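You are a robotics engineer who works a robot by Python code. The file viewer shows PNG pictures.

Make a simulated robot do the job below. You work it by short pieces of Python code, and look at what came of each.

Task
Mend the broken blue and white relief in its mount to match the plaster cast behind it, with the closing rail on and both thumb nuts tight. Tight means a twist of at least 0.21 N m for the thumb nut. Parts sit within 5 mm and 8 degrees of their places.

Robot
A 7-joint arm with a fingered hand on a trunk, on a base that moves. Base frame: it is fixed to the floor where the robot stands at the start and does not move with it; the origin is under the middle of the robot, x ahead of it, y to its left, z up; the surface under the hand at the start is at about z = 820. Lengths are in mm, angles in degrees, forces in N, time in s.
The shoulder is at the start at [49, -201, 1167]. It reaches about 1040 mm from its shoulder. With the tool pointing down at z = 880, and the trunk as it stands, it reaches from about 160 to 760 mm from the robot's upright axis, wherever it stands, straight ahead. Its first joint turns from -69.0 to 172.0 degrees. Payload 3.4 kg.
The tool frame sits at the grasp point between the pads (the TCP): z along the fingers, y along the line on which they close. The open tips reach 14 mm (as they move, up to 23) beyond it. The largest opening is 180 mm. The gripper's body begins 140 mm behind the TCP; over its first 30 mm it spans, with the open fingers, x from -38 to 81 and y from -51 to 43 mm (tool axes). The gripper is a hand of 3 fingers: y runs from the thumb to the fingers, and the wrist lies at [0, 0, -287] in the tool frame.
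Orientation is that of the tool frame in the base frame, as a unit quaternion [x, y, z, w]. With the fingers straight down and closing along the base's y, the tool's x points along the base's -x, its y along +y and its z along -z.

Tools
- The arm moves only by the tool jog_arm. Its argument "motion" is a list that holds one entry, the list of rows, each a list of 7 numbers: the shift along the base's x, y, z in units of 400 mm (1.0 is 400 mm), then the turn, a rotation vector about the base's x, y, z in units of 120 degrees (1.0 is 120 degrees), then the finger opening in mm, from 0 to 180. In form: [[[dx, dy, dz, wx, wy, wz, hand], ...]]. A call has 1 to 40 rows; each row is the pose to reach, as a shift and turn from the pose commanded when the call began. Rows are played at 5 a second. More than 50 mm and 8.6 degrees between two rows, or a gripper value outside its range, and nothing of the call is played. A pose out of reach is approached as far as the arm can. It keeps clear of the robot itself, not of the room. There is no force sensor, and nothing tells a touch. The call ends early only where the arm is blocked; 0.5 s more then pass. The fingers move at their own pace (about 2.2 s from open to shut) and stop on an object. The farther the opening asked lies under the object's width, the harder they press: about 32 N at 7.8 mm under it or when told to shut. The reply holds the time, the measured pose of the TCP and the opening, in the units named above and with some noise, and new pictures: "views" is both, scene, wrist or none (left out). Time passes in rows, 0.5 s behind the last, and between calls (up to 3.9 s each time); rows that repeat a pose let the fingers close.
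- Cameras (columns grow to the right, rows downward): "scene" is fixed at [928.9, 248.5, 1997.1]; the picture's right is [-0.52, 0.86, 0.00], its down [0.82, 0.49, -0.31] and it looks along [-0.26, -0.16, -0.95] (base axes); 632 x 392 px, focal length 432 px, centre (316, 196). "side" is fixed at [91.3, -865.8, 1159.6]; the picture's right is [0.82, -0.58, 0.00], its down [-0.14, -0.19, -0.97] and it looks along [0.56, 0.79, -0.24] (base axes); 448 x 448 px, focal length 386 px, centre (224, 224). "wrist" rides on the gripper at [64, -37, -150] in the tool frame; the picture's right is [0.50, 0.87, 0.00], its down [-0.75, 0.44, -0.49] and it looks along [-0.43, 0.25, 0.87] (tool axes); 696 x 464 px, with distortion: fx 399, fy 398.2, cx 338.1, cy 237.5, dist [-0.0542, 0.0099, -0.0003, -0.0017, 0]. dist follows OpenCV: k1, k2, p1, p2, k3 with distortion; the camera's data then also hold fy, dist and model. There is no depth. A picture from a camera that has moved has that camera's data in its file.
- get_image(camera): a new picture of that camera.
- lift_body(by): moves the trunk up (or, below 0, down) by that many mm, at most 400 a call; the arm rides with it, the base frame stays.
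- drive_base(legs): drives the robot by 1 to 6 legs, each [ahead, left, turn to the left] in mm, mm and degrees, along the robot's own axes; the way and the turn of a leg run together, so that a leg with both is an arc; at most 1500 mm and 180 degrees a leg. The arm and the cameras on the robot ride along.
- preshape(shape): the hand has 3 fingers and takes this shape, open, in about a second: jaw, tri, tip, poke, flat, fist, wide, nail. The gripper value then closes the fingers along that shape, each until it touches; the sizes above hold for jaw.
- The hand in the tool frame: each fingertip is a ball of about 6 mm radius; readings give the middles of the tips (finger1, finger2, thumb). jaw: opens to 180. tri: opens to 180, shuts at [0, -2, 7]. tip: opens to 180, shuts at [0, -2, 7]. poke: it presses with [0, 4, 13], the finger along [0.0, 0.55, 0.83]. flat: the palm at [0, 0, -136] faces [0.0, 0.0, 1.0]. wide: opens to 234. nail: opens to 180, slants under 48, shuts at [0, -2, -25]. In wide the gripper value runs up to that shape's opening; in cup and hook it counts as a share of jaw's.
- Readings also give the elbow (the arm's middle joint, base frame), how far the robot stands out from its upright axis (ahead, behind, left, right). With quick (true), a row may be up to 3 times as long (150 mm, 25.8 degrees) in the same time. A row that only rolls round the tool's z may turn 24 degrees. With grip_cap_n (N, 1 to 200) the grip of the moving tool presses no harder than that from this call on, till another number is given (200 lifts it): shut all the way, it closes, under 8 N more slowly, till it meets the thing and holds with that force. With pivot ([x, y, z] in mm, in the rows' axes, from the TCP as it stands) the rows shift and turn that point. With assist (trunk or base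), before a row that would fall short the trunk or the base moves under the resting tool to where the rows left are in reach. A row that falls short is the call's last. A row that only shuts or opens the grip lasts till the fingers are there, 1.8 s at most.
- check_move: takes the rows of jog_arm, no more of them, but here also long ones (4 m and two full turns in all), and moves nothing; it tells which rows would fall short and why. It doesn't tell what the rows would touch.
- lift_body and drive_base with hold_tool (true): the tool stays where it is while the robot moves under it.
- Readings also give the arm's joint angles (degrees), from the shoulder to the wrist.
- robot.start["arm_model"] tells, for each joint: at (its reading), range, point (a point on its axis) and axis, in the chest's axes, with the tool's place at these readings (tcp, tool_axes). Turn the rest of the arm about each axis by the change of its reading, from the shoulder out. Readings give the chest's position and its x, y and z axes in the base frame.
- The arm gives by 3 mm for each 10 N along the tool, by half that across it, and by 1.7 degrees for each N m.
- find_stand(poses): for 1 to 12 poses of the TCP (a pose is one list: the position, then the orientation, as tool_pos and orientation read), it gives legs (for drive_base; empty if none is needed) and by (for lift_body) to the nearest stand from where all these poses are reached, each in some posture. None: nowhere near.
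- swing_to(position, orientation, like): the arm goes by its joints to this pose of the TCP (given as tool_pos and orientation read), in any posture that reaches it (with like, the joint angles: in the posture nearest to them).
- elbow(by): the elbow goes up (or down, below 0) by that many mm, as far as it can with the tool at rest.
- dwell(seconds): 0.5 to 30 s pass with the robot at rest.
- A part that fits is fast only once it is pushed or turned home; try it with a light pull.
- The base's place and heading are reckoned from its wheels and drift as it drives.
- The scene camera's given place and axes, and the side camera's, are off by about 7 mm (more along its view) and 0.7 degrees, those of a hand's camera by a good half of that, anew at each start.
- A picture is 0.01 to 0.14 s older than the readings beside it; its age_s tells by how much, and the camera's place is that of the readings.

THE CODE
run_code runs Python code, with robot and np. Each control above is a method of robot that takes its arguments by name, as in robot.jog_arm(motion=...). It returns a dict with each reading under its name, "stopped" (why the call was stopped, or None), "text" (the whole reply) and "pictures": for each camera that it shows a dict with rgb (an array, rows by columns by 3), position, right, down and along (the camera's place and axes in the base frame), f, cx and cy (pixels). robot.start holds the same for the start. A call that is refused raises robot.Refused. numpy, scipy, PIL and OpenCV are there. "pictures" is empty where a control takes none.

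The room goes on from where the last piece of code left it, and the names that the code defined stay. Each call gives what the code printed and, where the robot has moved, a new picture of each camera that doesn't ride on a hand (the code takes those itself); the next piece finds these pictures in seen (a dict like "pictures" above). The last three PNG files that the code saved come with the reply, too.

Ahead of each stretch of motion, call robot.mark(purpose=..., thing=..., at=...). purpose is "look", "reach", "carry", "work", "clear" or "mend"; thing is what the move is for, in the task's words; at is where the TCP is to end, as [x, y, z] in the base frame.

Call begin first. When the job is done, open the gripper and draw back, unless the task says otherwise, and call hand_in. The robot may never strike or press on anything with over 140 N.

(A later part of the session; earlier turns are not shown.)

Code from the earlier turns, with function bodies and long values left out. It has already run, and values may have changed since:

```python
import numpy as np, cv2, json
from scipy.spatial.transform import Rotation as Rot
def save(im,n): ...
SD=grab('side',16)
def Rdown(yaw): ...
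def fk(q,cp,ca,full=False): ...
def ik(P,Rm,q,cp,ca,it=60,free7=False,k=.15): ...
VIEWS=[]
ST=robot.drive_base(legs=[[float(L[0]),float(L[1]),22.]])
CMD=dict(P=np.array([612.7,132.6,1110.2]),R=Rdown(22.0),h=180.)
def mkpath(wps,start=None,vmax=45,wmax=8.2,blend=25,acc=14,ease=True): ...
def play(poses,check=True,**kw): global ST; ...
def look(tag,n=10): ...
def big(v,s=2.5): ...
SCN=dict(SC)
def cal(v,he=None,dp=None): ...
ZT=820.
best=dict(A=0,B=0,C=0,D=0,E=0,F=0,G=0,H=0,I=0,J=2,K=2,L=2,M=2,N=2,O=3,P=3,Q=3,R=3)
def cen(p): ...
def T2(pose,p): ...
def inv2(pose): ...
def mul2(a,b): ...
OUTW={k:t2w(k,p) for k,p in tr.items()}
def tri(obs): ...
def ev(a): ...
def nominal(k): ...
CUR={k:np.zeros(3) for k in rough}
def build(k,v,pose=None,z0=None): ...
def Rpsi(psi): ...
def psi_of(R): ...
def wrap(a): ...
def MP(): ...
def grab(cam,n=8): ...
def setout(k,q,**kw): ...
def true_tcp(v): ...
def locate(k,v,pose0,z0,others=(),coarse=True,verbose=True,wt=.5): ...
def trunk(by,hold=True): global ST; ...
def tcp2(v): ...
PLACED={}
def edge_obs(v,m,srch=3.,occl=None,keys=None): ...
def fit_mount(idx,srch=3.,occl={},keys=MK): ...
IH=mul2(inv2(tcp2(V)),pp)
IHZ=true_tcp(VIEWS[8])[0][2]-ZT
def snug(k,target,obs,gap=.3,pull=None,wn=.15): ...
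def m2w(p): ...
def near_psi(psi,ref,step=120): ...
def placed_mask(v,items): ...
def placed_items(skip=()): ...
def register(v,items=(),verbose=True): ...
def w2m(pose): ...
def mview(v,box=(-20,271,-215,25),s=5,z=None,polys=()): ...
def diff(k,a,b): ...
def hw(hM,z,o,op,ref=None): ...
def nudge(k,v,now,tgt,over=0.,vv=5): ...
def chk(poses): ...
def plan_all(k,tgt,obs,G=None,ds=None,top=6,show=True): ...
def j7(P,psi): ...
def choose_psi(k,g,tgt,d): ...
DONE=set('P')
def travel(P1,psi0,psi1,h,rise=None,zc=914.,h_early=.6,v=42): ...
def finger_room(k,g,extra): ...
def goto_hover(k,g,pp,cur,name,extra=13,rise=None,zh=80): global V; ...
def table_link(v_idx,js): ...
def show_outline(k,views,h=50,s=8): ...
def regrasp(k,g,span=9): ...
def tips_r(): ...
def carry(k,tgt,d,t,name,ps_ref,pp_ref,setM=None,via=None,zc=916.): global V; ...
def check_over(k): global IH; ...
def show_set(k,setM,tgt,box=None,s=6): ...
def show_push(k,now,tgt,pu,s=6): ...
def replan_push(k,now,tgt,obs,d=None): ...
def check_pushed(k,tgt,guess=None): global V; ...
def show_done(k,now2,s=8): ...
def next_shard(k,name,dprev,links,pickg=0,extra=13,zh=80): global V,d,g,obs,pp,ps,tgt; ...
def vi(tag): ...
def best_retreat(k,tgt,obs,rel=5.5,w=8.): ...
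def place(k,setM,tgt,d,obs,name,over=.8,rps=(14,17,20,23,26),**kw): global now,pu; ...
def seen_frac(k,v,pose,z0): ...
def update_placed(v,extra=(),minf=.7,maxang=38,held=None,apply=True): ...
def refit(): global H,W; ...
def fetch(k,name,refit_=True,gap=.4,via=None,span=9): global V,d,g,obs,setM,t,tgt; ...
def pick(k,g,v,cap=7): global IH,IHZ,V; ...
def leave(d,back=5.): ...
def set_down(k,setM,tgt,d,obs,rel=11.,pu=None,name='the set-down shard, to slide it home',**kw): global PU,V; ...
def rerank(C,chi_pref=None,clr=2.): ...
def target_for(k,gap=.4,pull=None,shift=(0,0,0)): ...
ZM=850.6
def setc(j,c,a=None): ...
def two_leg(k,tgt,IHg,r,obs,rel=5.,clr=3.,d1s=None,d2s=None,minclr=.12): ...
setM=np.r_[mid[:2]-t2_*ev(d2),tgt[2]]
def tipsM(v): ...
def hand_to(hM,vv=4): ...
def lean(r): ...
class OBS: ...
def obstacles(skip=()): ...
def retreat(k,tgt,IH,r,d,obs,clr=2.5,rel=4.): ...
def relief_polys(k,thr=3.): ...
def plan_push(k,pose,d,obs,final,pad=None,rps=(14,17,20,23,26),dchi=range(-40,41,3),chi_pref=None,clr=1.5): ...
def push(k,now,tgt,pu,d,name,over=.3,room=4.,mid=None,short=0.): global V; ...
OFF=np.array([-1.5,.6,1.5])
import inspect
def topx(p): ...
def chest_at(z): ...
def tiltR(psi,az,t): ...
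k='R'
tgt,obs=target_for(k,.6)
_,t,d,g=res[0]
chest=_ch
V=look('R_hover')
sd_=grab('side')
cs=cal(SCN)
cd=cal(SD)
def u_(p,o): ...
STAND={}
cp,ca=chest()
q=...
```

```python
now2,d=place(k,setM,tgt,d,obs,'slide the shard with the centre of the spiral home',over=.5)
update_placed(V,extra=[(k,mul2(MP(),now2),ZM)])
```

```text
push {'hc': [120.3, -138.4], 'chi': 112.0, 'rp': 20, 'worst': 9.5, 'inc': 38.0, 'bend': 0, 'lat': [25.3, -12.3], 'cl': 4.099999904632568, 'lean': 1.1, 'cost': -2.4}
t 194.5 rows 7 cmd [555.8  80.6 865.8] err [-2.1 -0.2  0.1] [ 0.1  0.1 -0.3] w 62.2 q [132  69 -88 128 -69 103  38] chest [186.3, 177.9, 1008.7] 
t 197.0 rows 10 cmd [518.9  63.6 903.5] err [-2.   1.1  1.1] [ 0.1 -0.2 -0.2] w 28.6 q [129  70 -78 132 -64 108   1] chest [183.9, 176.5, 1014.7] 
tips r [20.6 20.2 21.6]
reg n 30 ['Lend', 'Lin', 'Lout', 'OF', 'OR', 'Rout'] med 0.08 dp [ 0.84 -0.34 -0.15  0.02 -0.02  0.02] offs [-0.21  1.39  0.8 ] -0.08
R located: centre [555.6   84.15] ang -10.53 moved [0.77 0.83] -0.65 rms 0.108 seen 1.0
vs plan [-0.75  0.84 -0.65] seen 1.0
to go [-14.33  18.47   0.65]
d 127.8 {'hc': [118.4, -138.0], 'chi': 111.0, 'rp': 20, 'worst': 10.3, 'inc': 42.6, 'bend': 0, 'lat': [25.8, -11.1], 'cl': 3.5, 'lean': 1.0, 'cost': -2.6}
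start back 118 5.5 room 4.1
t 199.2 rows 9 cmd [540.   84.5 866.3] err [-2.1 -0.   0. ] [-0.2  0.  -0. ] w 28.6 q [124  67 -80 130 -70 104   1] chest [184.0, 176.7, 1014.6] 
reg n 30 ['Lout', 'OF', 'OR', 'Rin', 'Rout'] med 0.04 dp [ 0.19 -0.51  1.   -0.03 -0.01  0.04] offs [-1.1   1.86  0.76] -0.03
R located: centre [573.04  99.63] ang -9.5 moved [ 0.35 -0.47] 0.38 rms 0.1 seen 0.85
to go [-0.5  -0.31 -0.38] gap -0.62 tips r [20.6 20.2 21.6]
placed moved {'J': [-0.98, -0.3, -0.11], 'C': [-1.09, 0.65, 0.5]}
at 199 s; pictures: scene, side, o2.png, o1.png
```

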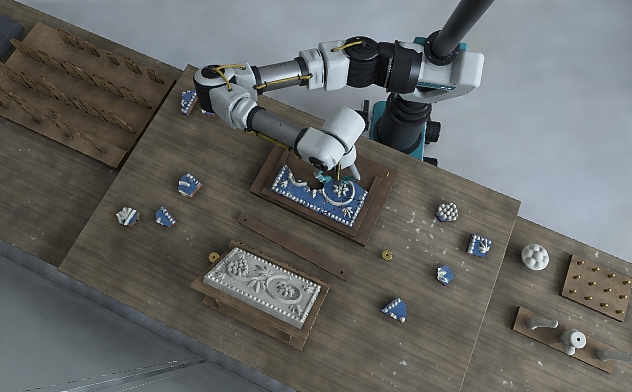

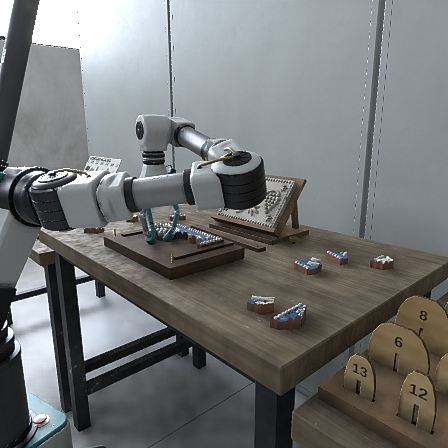

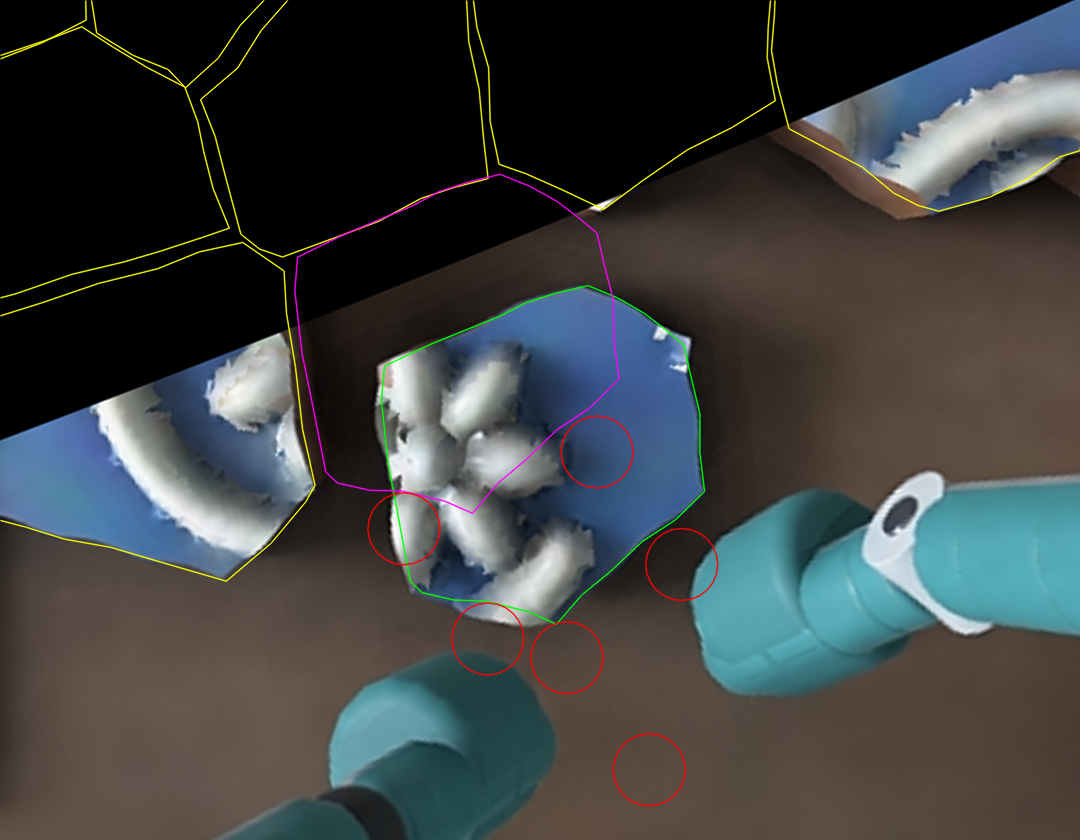

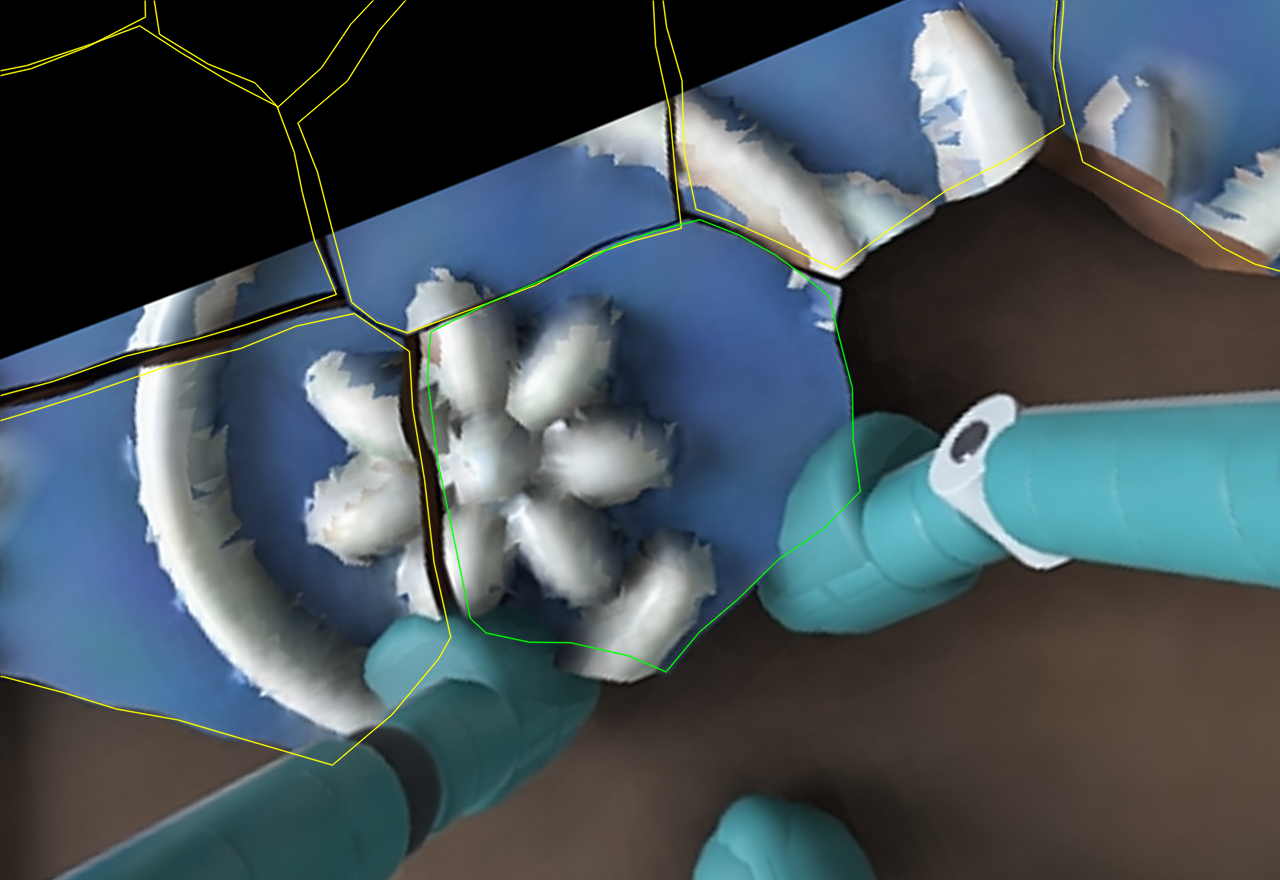

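```python
PLACED[k]=now2; DONE.add(k)
k='I'; dprev=d
tgt,obs=target_for(k,.6); res=plan_all(k,tgt,obs,top=4); _,t,d,g=res[0]
cur=near_psi(psi_of(CMD['R']),180+j7(CMD['P'],180),360); cw=T2(CUR[k],g['c']); print(cur,'rot',wrap(mul2(MP(),tgt)[2]-CUR[k][2]))
for z in(838,880,897):
    for tl in(0,2,4,6,8):
        print(z,tl,chk([(CMD['P']+[0,0,50],CMD['R'],60),(np.r_[760,-200,915],Rpsi(160),60),(np.r_[cw,z],tiltR(140,-28,tl),60)])[:150])
print(show_outline.__doc__); save(show_outline(k,[VIEWS[best[k]],VIEWS[vi('F_hover')]],h=45),'o1.png')
```

```text
I cone 98.0 149.0 centre 123.0
   17.2 t 23.5 d 123 {'psi': 14.0, 'c': [933.9, -350.5], 'r': 29.1, 'ang': 6.9, 'worst': 6.9, 'bend': 0.0, 'off': 1.2, 'cost': 7.8}
   17.2 t 23.5 d 123 {'psi': 12.0, 'c': [934.0, -350.6], 'r': 29.1, 'ang': 7.0, 'worst': 7.0, 'bend': 0.0, 'off': 1.1, 'cost': 7.8}
   19.1 t 23.0 d 123 {'psi': 16.0, 'c': [933.8, -350.4], 'r': 29.1, 'ang': 8.9, 'worst': 8.9, 'bend': 0.0, 'off': 1.3, 'cost': 9.9}
   19.1 t 23.5 d 123 {'psi': 10.0, 'c': [934.0, -350.7], 'r': 29.2, 'ang': 9.0, 'worst': 9.0, 'bend': 0.0, 'off': 0.9, 'cost': 9.7}
206.94928002498847 rot 140.83833355707128
838 0 row 3 (row 3: joint 3, 4 at its end (1 is at the shoulder); short by 14.0 mm and 1.0 degrees; another posture of the arm reaches the last pose; with a
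838 2 ok
838 4 ok
838 6 ok
838 8 ok
880 0 row 3 (row 3: joint 4 at its end (1 is at the shoulder); short by 23.0 mm and 2.0 degrees; no clear posture reaches the last pose from here; it does w
880 2 row 3 (row 3: joint 4 at its end (1 is at the shoulder); short by 13.0 mm and 1.0 degrees; another posture of the arm reaches the last pose; with assi
880 4 ok
880 6 ok
880 8 ok
897 0 row 3 (row 3: joint 4 at its end (1 is at the shoulder); short by 25.0 mm and 2.0 degrees; no clear posture reaches the last pose from here; it does w
897 2 row 3 (row 3: joint 4 at its end (1 is at the shoulder); short by 17.0 mm and 1.0 degrees; the last pose is in reach with the trunk moved by -50.0 mm;
897 4 row 3 (row 3: joint 4 at its end (1 is at the shoulder); short by 6.0 mm and 0.0 degrees; another posture of the arm reaches the last pose; with assis
897 6 ok
897 8 ok
None
at 199 s; pictures: scene, side, o1.png
```

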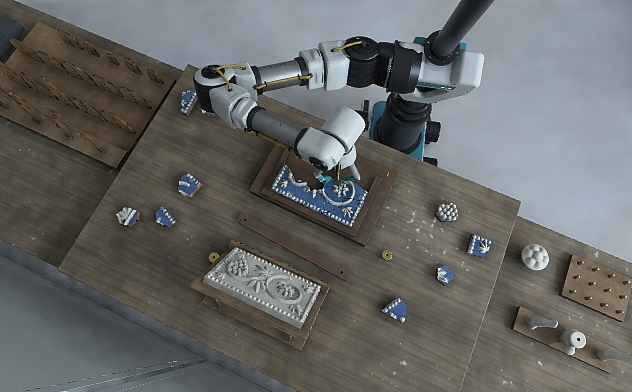

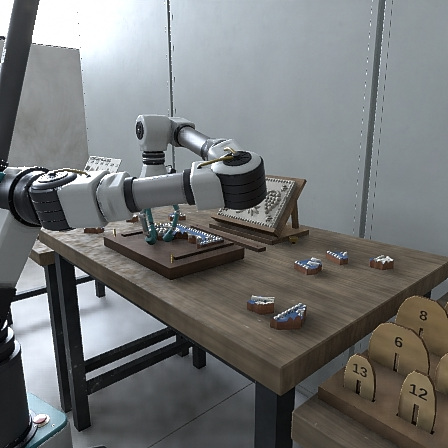

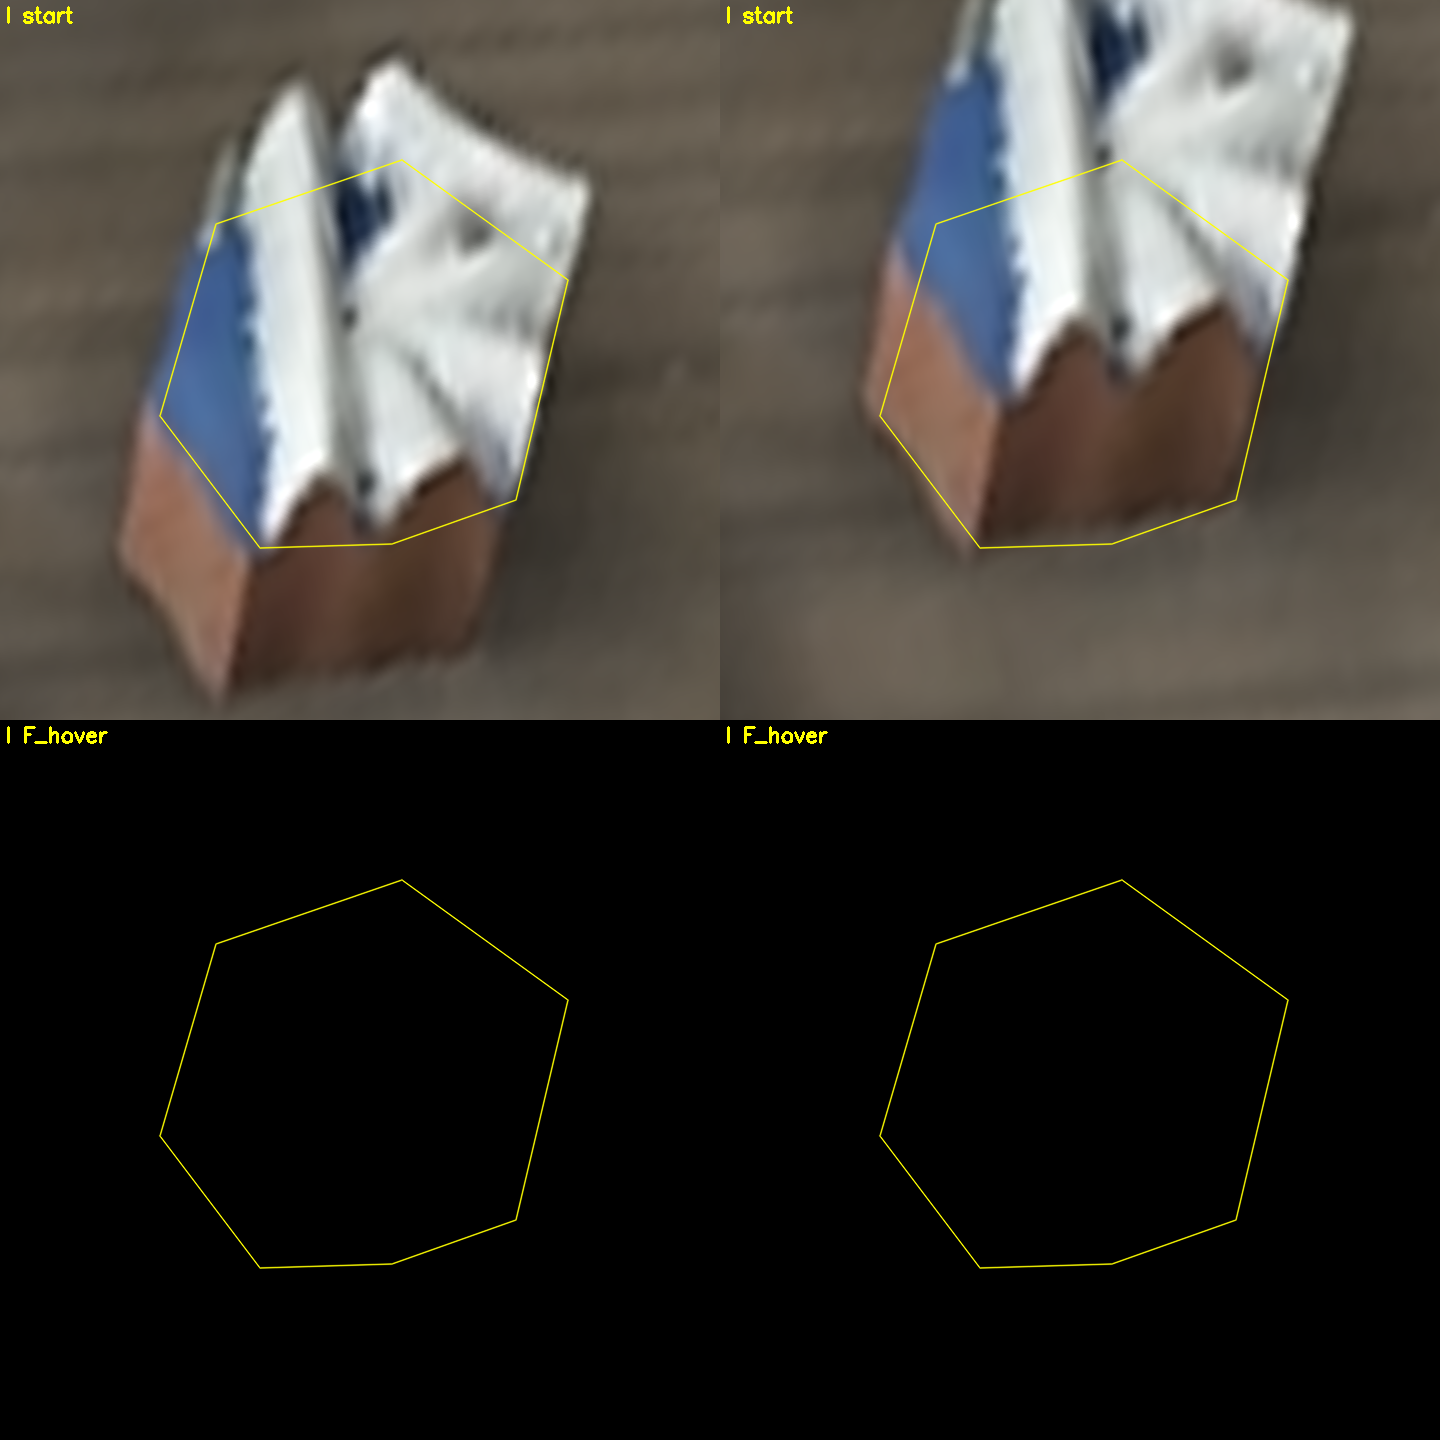

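```python
TL=Rot.identity()
def Rpsi(psi): return Rdown(psi-30)*TL
def set_tilt(psi,az,t):
    global TL
    R0_=Rdown(psi-30); TL=R0_.inv()*Rot.from_rotvec(t*np.r_[ev(az-90),0],degrees=True)*R0_
pp=134.; ps=pp+140.8
print('room',np.round(finger_room(k,g,14),1))
robot.mark(purpose='reach',thing='relief shard with the stem and leaf bases',at=[*cw,ZT+16.5])
hh=2*(g['r']+14-6)
w=leave(dprev)+[dict(P=[745,-195,918],R=Rpsi(160),h=hh,v=42,b=80),dict(P=np.r_[cw,ZT+74]-OFF,R=tiltR(pp,-28,7),v=42)]
play(mkpath(w))
V=look('I_hover'); table_link(len(VIEWS)-1,(0,vi('E_hover'),vi('D_hover'),vi('F_hover'))); locate(k,V,CUR[k],ZT)
save(show_outline(k,[V,VIEWS[best[k]]],h=45),'o1.png'); save(big(V,2),'o2.png')
```

```text
room [27.2 13.7]
Traceback (most recent call last):
  File "code85", line 11, in <module>
    play(mkpath(w))
    ~~~~^^^^^^^^^^^
  File "code11", line 38, in play
    if 'would fall short' in c: raise RuntimeError(c['would fall short'])
                                ^^^^^^^^^^^^^^^^^^^^^^^^^^^^^^^^^^^^^^^^^
RuntimeError: row 10, 11 (row 10: joint 1, 6 at its end (1 is at the shoulder); short by 31.0 mm and 4.0 degrees; another posture of the arm reaches the last pose; with assist the robot looks for a place from which the rows are in reach)
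at 199 s; pictures: scene, side
```

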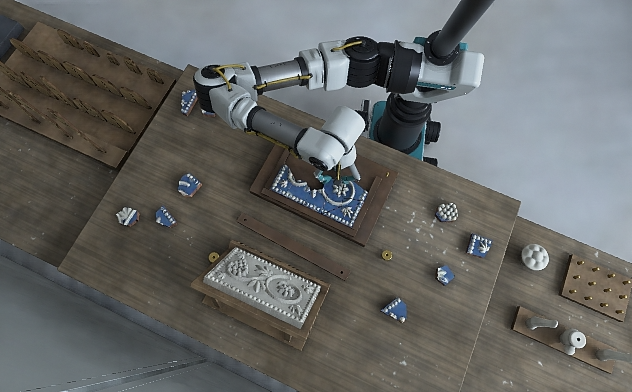

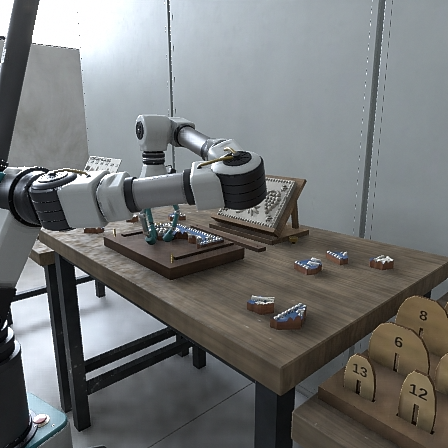

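```python
for tl in(6,8,10,12):
  for v1 in([640,-60,918],[680,-60,918]):
    w=leave(dprev); w[1]['R']=tiltR(psi_of(CMD['R'])-4,0,2)
    w+=[dict(P=v1,R=tiltR(180,-12,tl),h=.5*(hh+CMD['h']),v=42,b=60),dict(P=[780,-205,918],R=tiltR(155,-24,tl),h=hh,v=42,b=80),dict(P=np.r_[cw,ZT+74]-OFF,R=tiltR(pp,-28,7),v=42)]
    print(tl,v1,chk(mkpath(w))[:150])
```

```text
6 [640, -60, 918] ok
6 [680, -60, 918] ok
8 [640, -60, 918] ok
8 [680, -60, 918] ok
10 [640, -60, 918] ok
10 [680, -60, 918] ok
12 [640, -60, 918] ok
12 [680, -60, 918] ok
at 199 s; pictures: scene, side
```

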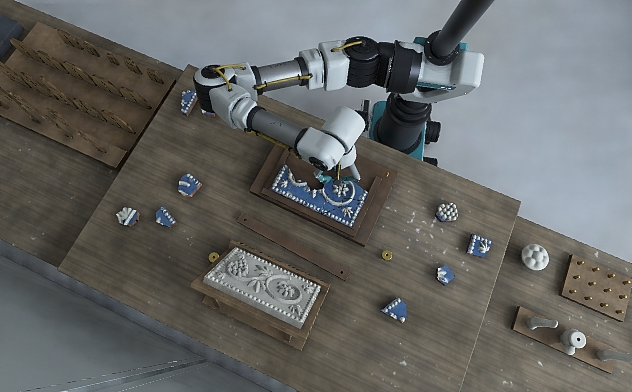

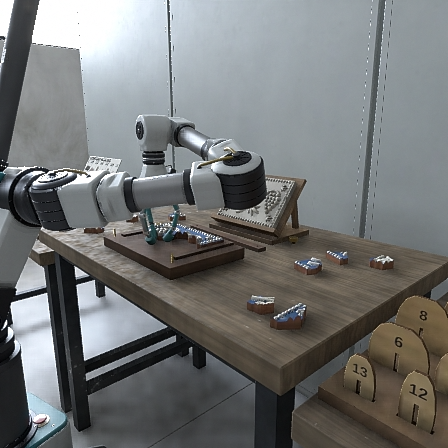

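```python
w=leave(dprev); w[1]['R']=tiltR(psi_of(CMD['R'])-4,0,2)
w+=[dict(P=[650,-62,918],R=tiltR(180,-12,7),h=.5*(hh+CMD['h']),v=42,b=60),dict(P=[780,-205,918],R=tiltR(155,-24,7),h=hh,v=42,b=80),dict(P=np.r_[cw,ZT+74]-OFF,R=tiltR(pp,-28,7),v=42)]
robot.mark(purpose='reach',thing='relief shard with the stem and leaf bases',at=[*cw,ZT+16.5])
play(mkpath(w))
V=look('I_hover'); table_link(len(VIEWS)-1,(0,vi('E_hover'),vi('D_hover'),vi('F_hover'))); locate(k,V,CUR[k],ZT)
save(show_outline(k,[V,VIEWS[best[k]]],h=45),'o1.png'); save(big(V,2),'o2.png')
```

```text
t 203.8 rows 19 cmd [ 935.4 -351.1  894. ] err [-1.1  0.8 -0.9] [ 0.1  0.1 -0.1] w 71.9 q [ 126   63  -77   23 -115  101  -36] chest [180.5, 173.7, 1023.1] 
table matches 36 dp [ 1.07  0.4  -0.39 -0.02  0.   -0.06] offs [-1.19  2.42 -0.58]
I located: centre [ 936.1  -350.41] ang 0.11 moved [1.48 1.02] 0.11 rms 0.21 seen 1.0
at 204 s; pictures: scene, side, o1.png, o2.png
```

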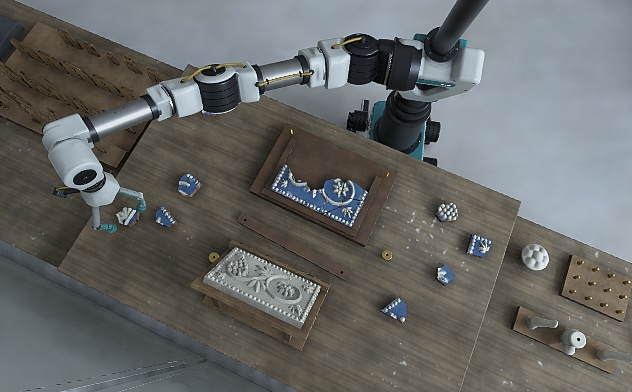

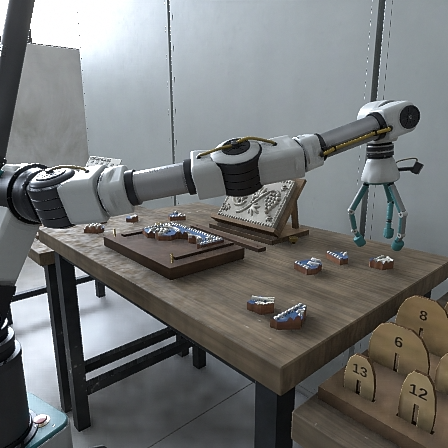

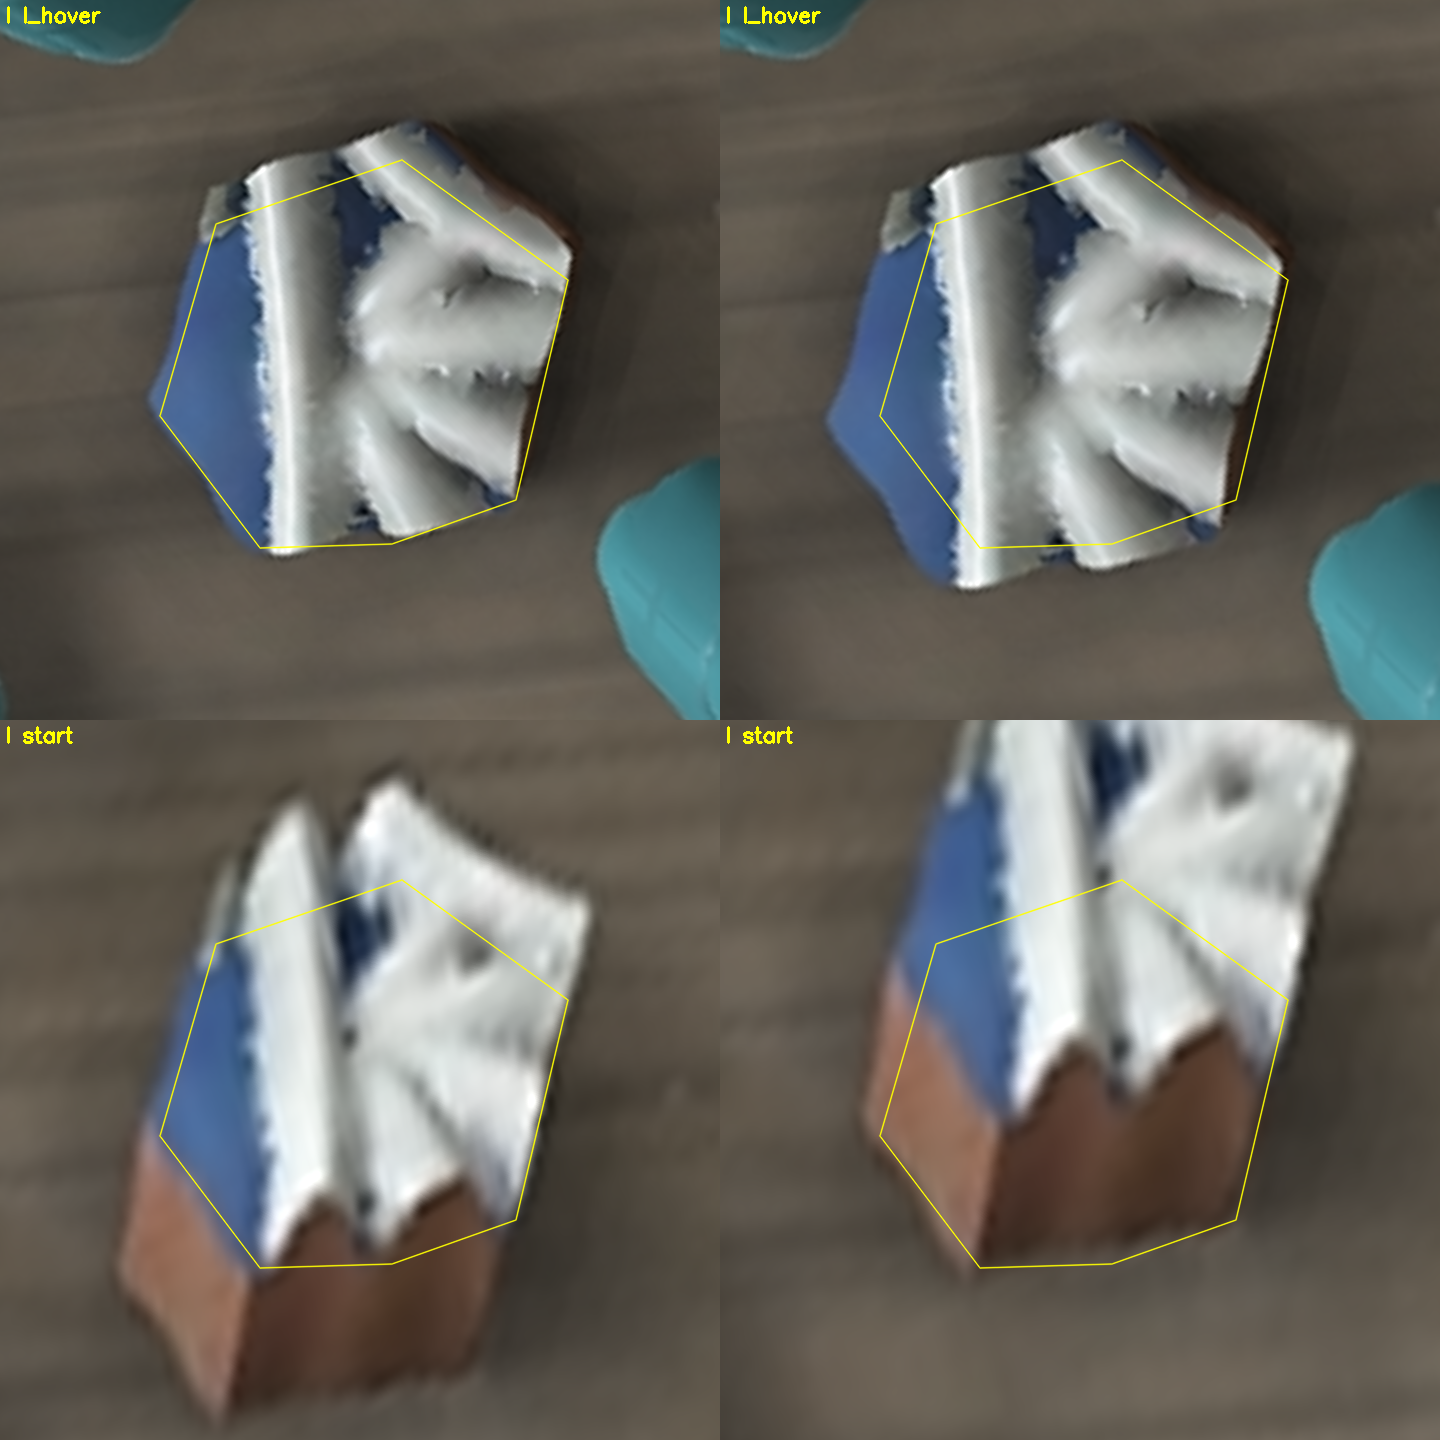

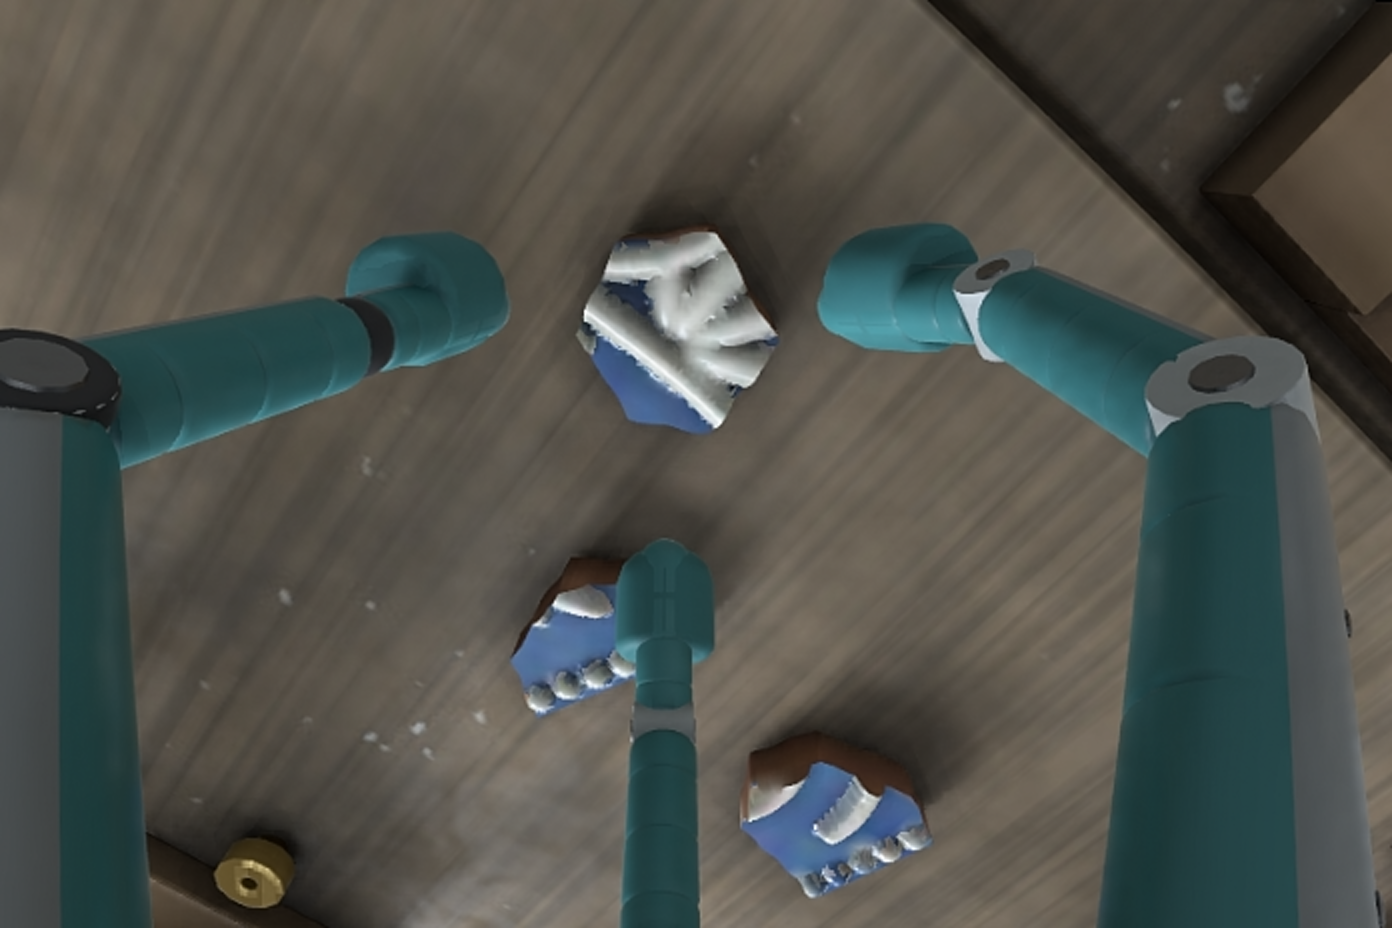

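```python
setout('I',[(420,121),(400,123),(370,135),(340,147),(310,152),(275,162),(245,178),(216,186),(205,225),(190,265),(175,310),(163,365),(149,402),(175,440),(200,465),(215,495),(232,535),(255,552),(285,542),(320,535),(355,529),(395,523),(430,520),(470,512),(512,503),(518,470),(525,430),(538,385),(556,340),(570,290),(578,252),(560,232),(535,212),(500,190),(470,165),(445,137)],h=45)
save(show_outline(k,[V,VIEWS[best[k]]],h=45),'o1.png')
build(k,V); refit(); tgt,obs=target_for(k,.6); print('target vs nominal',diff(k,tgt,nominal(k)))
g=regrasp(k,g,9); print('room',np.round(finger_room(k,g,CMD['h']/2+6-g['r']),1))
def layout(extra=(),s=5,box=(-40,290,-215,25)):
    im=np.full((int((box[3]-box[2])*s),int((box[1]-box[0])*s),3),40,np.uint8)
    topx=lambda p:np.stack([(p[...,0]-box[0])*s,(box[3]-p[...,1])*s],-1)
    for j in OUTW:
        p=T2(PLACED[j] if j in PLACED else nominal(j),OUTW[j])
        cv2.polylines(im,[topx(p).round().astype(np.int32)],True,(255,255,0) if j in PLACED else (0,160,160),1,cv2.LINE_AA)
        c=topx(cen(p)); cv2.putText(im,j,(int(c[0])-10,int(c[1])+10),0,1.2,(255,255,255),2)
    for p,col in extra: cv2.polylines(im,[topx(p).round().astype(np.int32)],True,col,1,cv2.LINE_AA)
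    cv2.polylines(im,[topx(np.array([[0,-170.2],[0,0],[250.8,0],[250.8,-170.2]])).astype(np.int32)],False,(255,0,0),1)
    return im
save(layout([(T2(tgt,OUTW[k]),(255,0,255))]),'o2.png')
```

```text
W,H 247.62058952060275 168.7417723151855 median abs 0.26373908097191173 rms 0.5983900731855144 mean 0.00898132122133035
target vs nominal [ 2.99 -2.59  1.46]
grasp {'psi': 8.0, 'c': [937.2, -349.8], 'r': 30.2, 'ang': 8.2, 'worst': 13.8, 'bend': 11.1, 'off': 1.6, 'cost': 13.9}
room [28.7 12.6]
at 204 s; pictures: o1.png, o2.png
```

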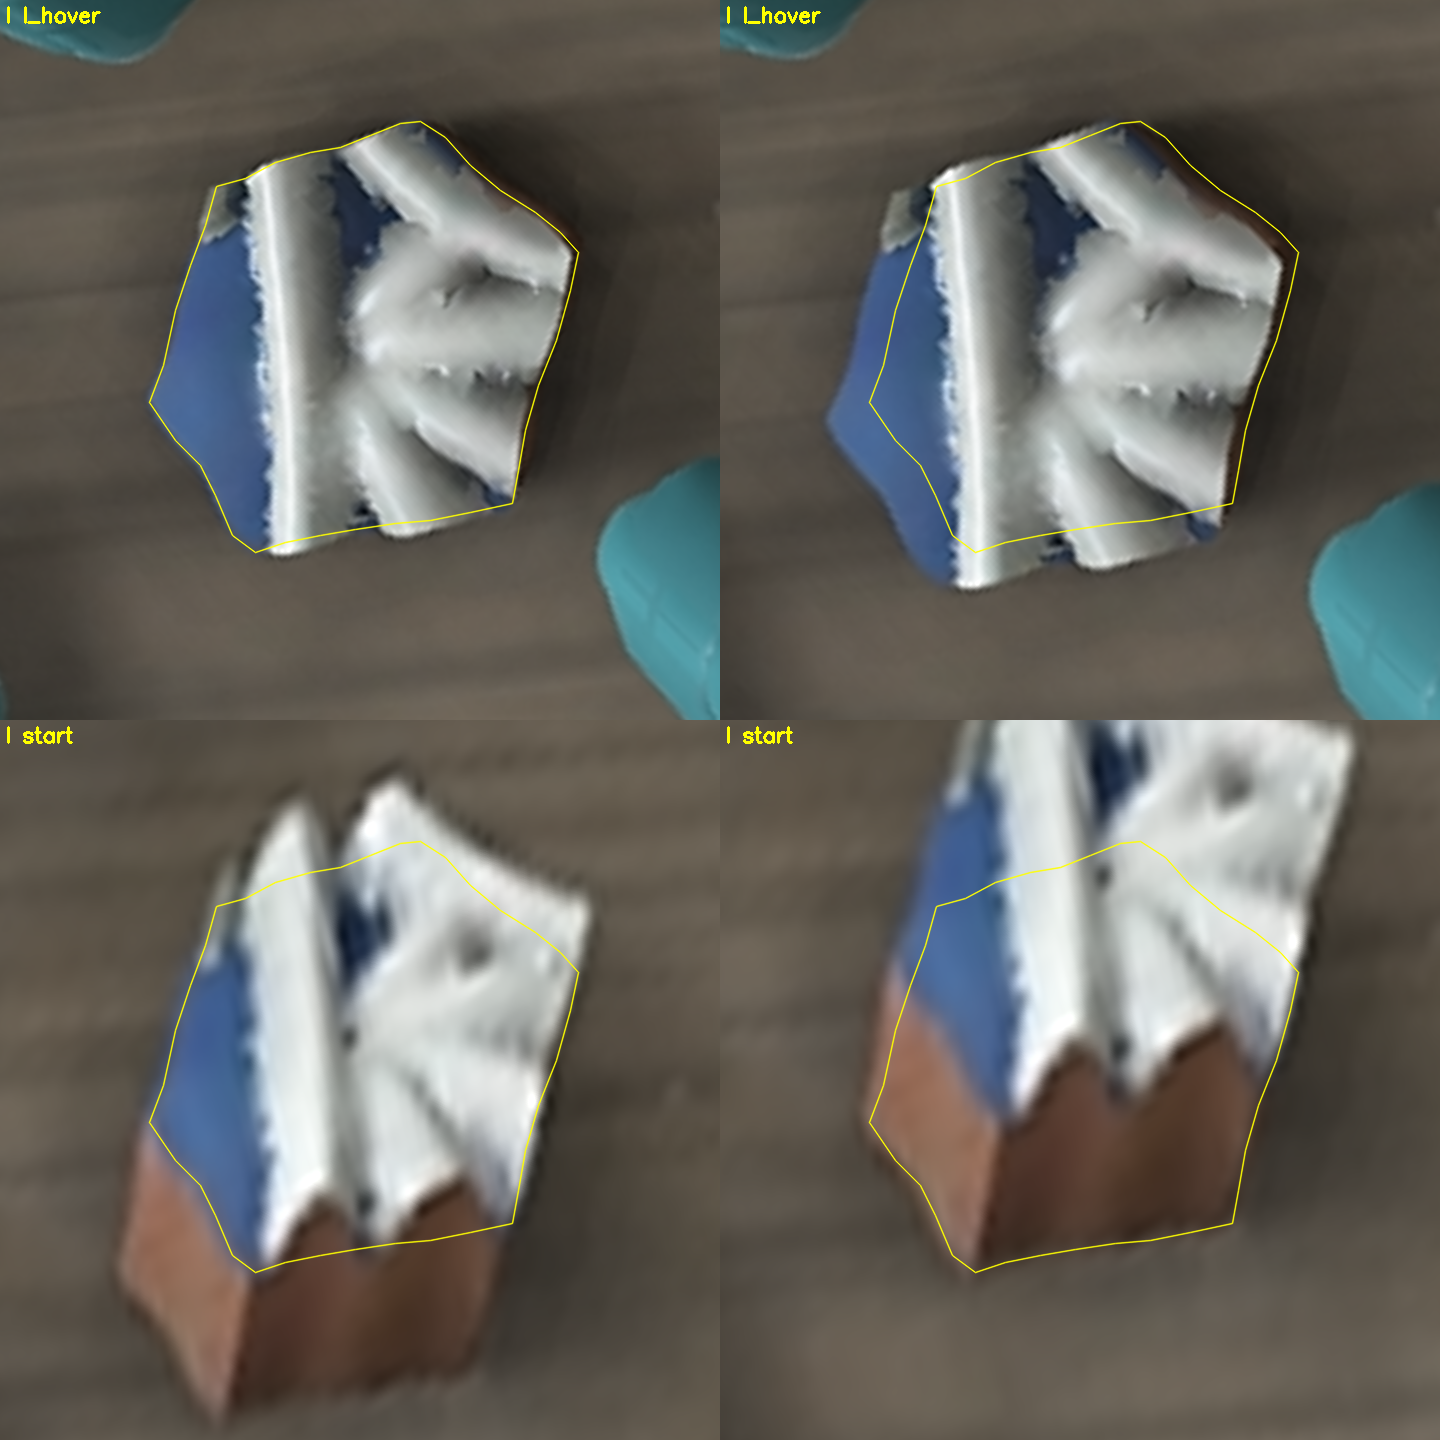

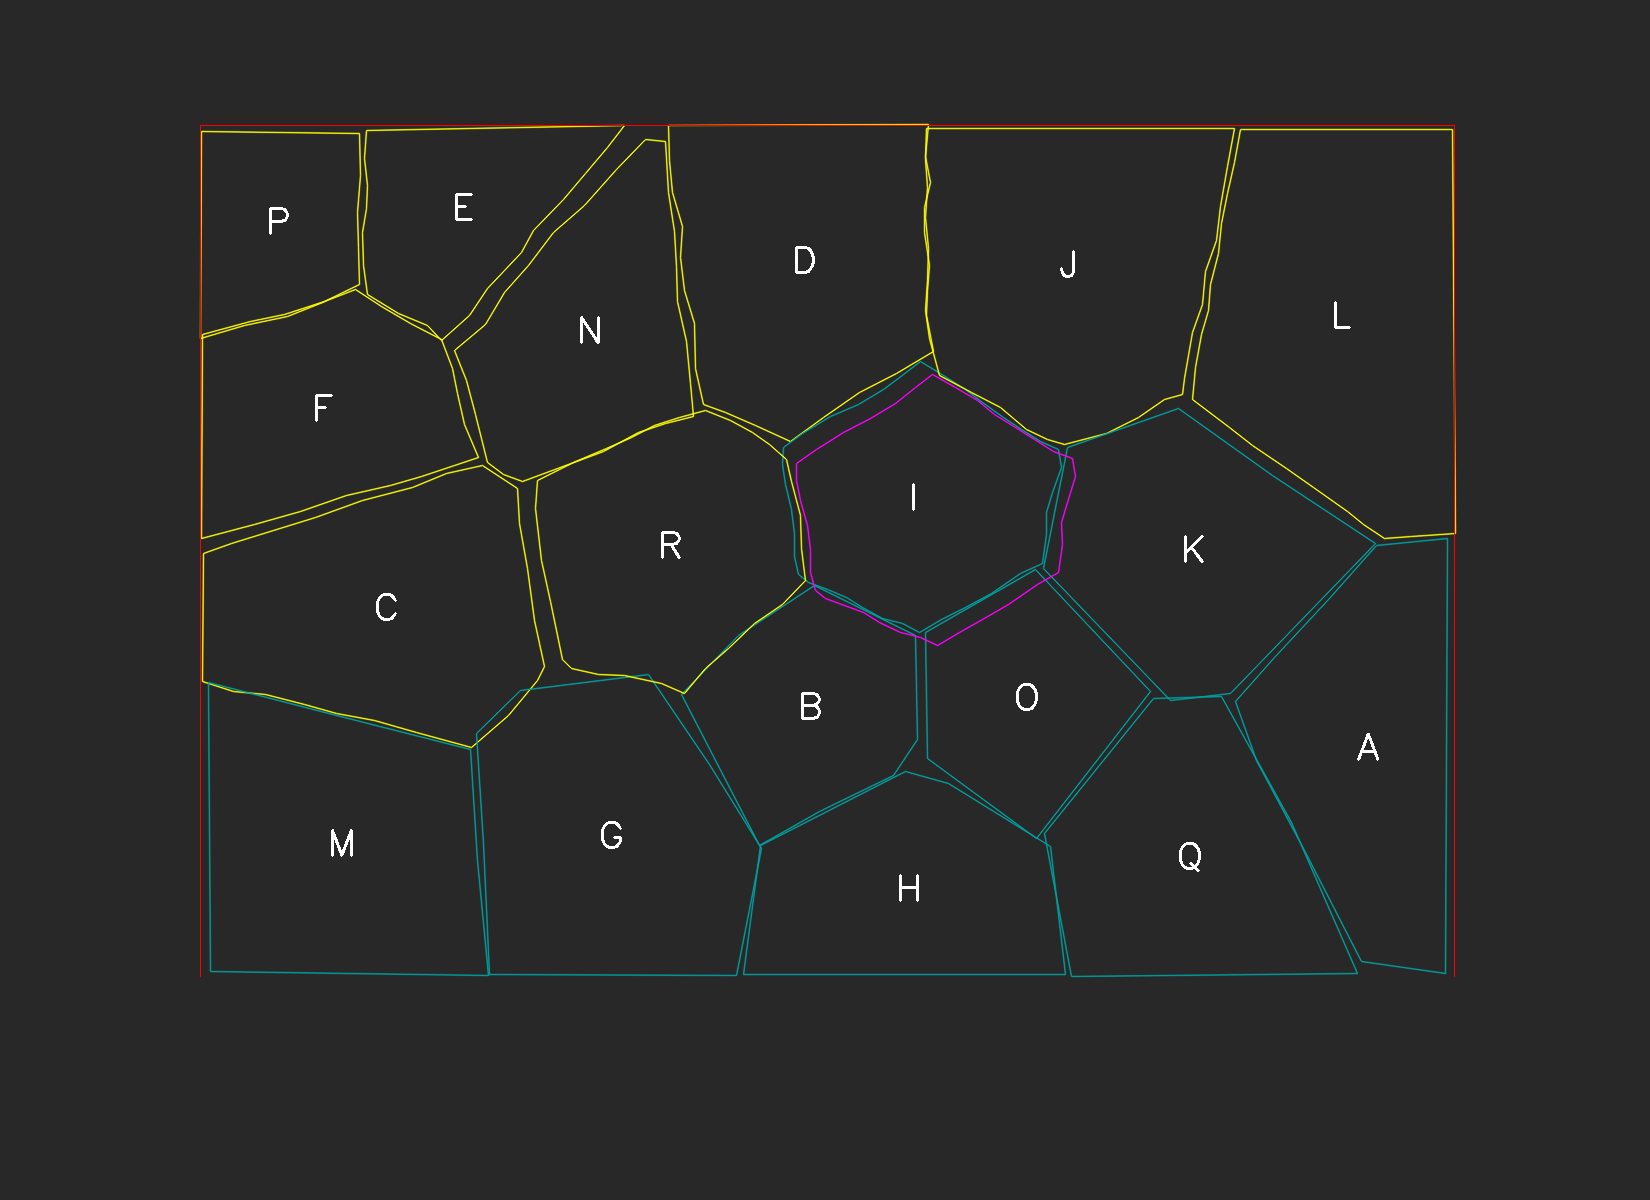

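```python
tgt=target_for(k,-.7)[0]; print('target vs nominal',diff(k,tgt,nominal(k)))
tgt0=target_for(k,.5)[0]
set_tilt(128,-28,5)
V=pick(k,g,V); save(big(V,1.5),'o2.png')
assert abs(tips_r()-g['r']+1.7)<2.5,'grip differs'
d,t=best_retreat(k,tgt0,obs); setM=np.r_[tgt0[:2]-t*ev(d),tgt0[2]]; tw=mul2(mul2(MP(),setM),inv2(IH))
p0=psi_of(CMD['R']); p1=near_psi(tw[2],ps,360); print(p0,p1,d,t)
robot.mark(purpose='carry',thing='relief shard with the stem and leaf bases',at=[tw[0],tw[1],ZM+IHZ])
play(mkpath([dict(P=CMD['P']+[-8,5,70],v=28,b=40),dict(P=[805,-255,914],R=Rpsi(p0+.25*(p1-p0)),v=38)]))
trunk(190)
play(mkpath(travel(np.r_[tw[:2],ZM+IHZ+40]-OFF,p0+.25*(p1-p0),p1,CMD['h'],zc=916,v=38)))
V=look(k+'_over'); check_over(k)
update_placed(V,held=(k,mul2(tcp2(V),IH),true_tcp(V)[0][2]-IHZ)); save(show_set(k,setM,tgt),'o1.png')
```

```text
target vs nominal [ 1.12 -0.35  0.57]
t 206.6 rows 9 cmd [ 938.4 -352.2  838.9] err [-2.7 -0.2  0.3] [ 0.1  0.3 -0. ] w 45.7 q [ 120   63  -76   19 -112   98  -32] chest [180.6, 173.6, 1023.1] 
tips [[25.4, 15.1, 6.8], [-25.0, 14.7, 6.9], [0.9, -27.4, 7.2]] expected w 48.5
I located: centre [ 936.31 -354.2 ] ang -0.34 moved [-1.24 -2.86] -0.34 rms 0.08 seen 0.87
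grip height 17.6 tcp-plan [-1.7 -2.5]
cone 100.0 149.0 [(113, np.float64(19.5)), (117, np.float64(19.5)), (120, np.float64(19.5)), (124, np.float64(19.5)), (128, np.float64(19.5)), (131, np.float64(21.0)), (135, np.float64(25.0))]
128.14028838511607 271.7357481530905 124.0 19.5
t 210.0 rows 10 cmd [ 805. -255.  914.] err [-2.7  1.5  0.6] [ 0.   0.2 -0.2] w 45.7 q [121  85 -74  73 -98 114 -36] chest [180.6, 174.1, 1023.1] 
trunk t 213.3 None err [-3.1  1.5  0.4] q [ 94  80 -92  67 -90  84 -35] chest [109.7, 144.5, 1213.7] pitch 3.4 [-319.0, 223.0] elbow [429.9, -338.2, 1213.7]
t 217.3 rows 18 cmd [571.   32.9 906.7] err [-1.8  1.7  1.5] [ 0.1  0.  -0.2] w 45.0 q [ 89  75 -90 118 -89  84 -87] chest [107.4, 145.1, 1219.5] 
reg n 69 ['Bout', 'OB2', 'OF', 'OR', 'Rend', 'Rin', 'Rout'] med 0.13 dp [-0.43 -1.56 -1.8  -0.09 -0.06  0.07] offs [-1.68  2.   -0.24] -0.24
I located: centre [569.58  37.46] ang -216.76 moved [-0.26  0.61] 0.2 rms 0.12 seen 0.88
placed moved {'L': [-0.1, -1.44, 0.18], 'D': [0.1, -1.66, -0.61], 'R': [1.24, -0.52, 0.47]}
at 217 s; pictures: scene, side, o2.png, o1.png
```

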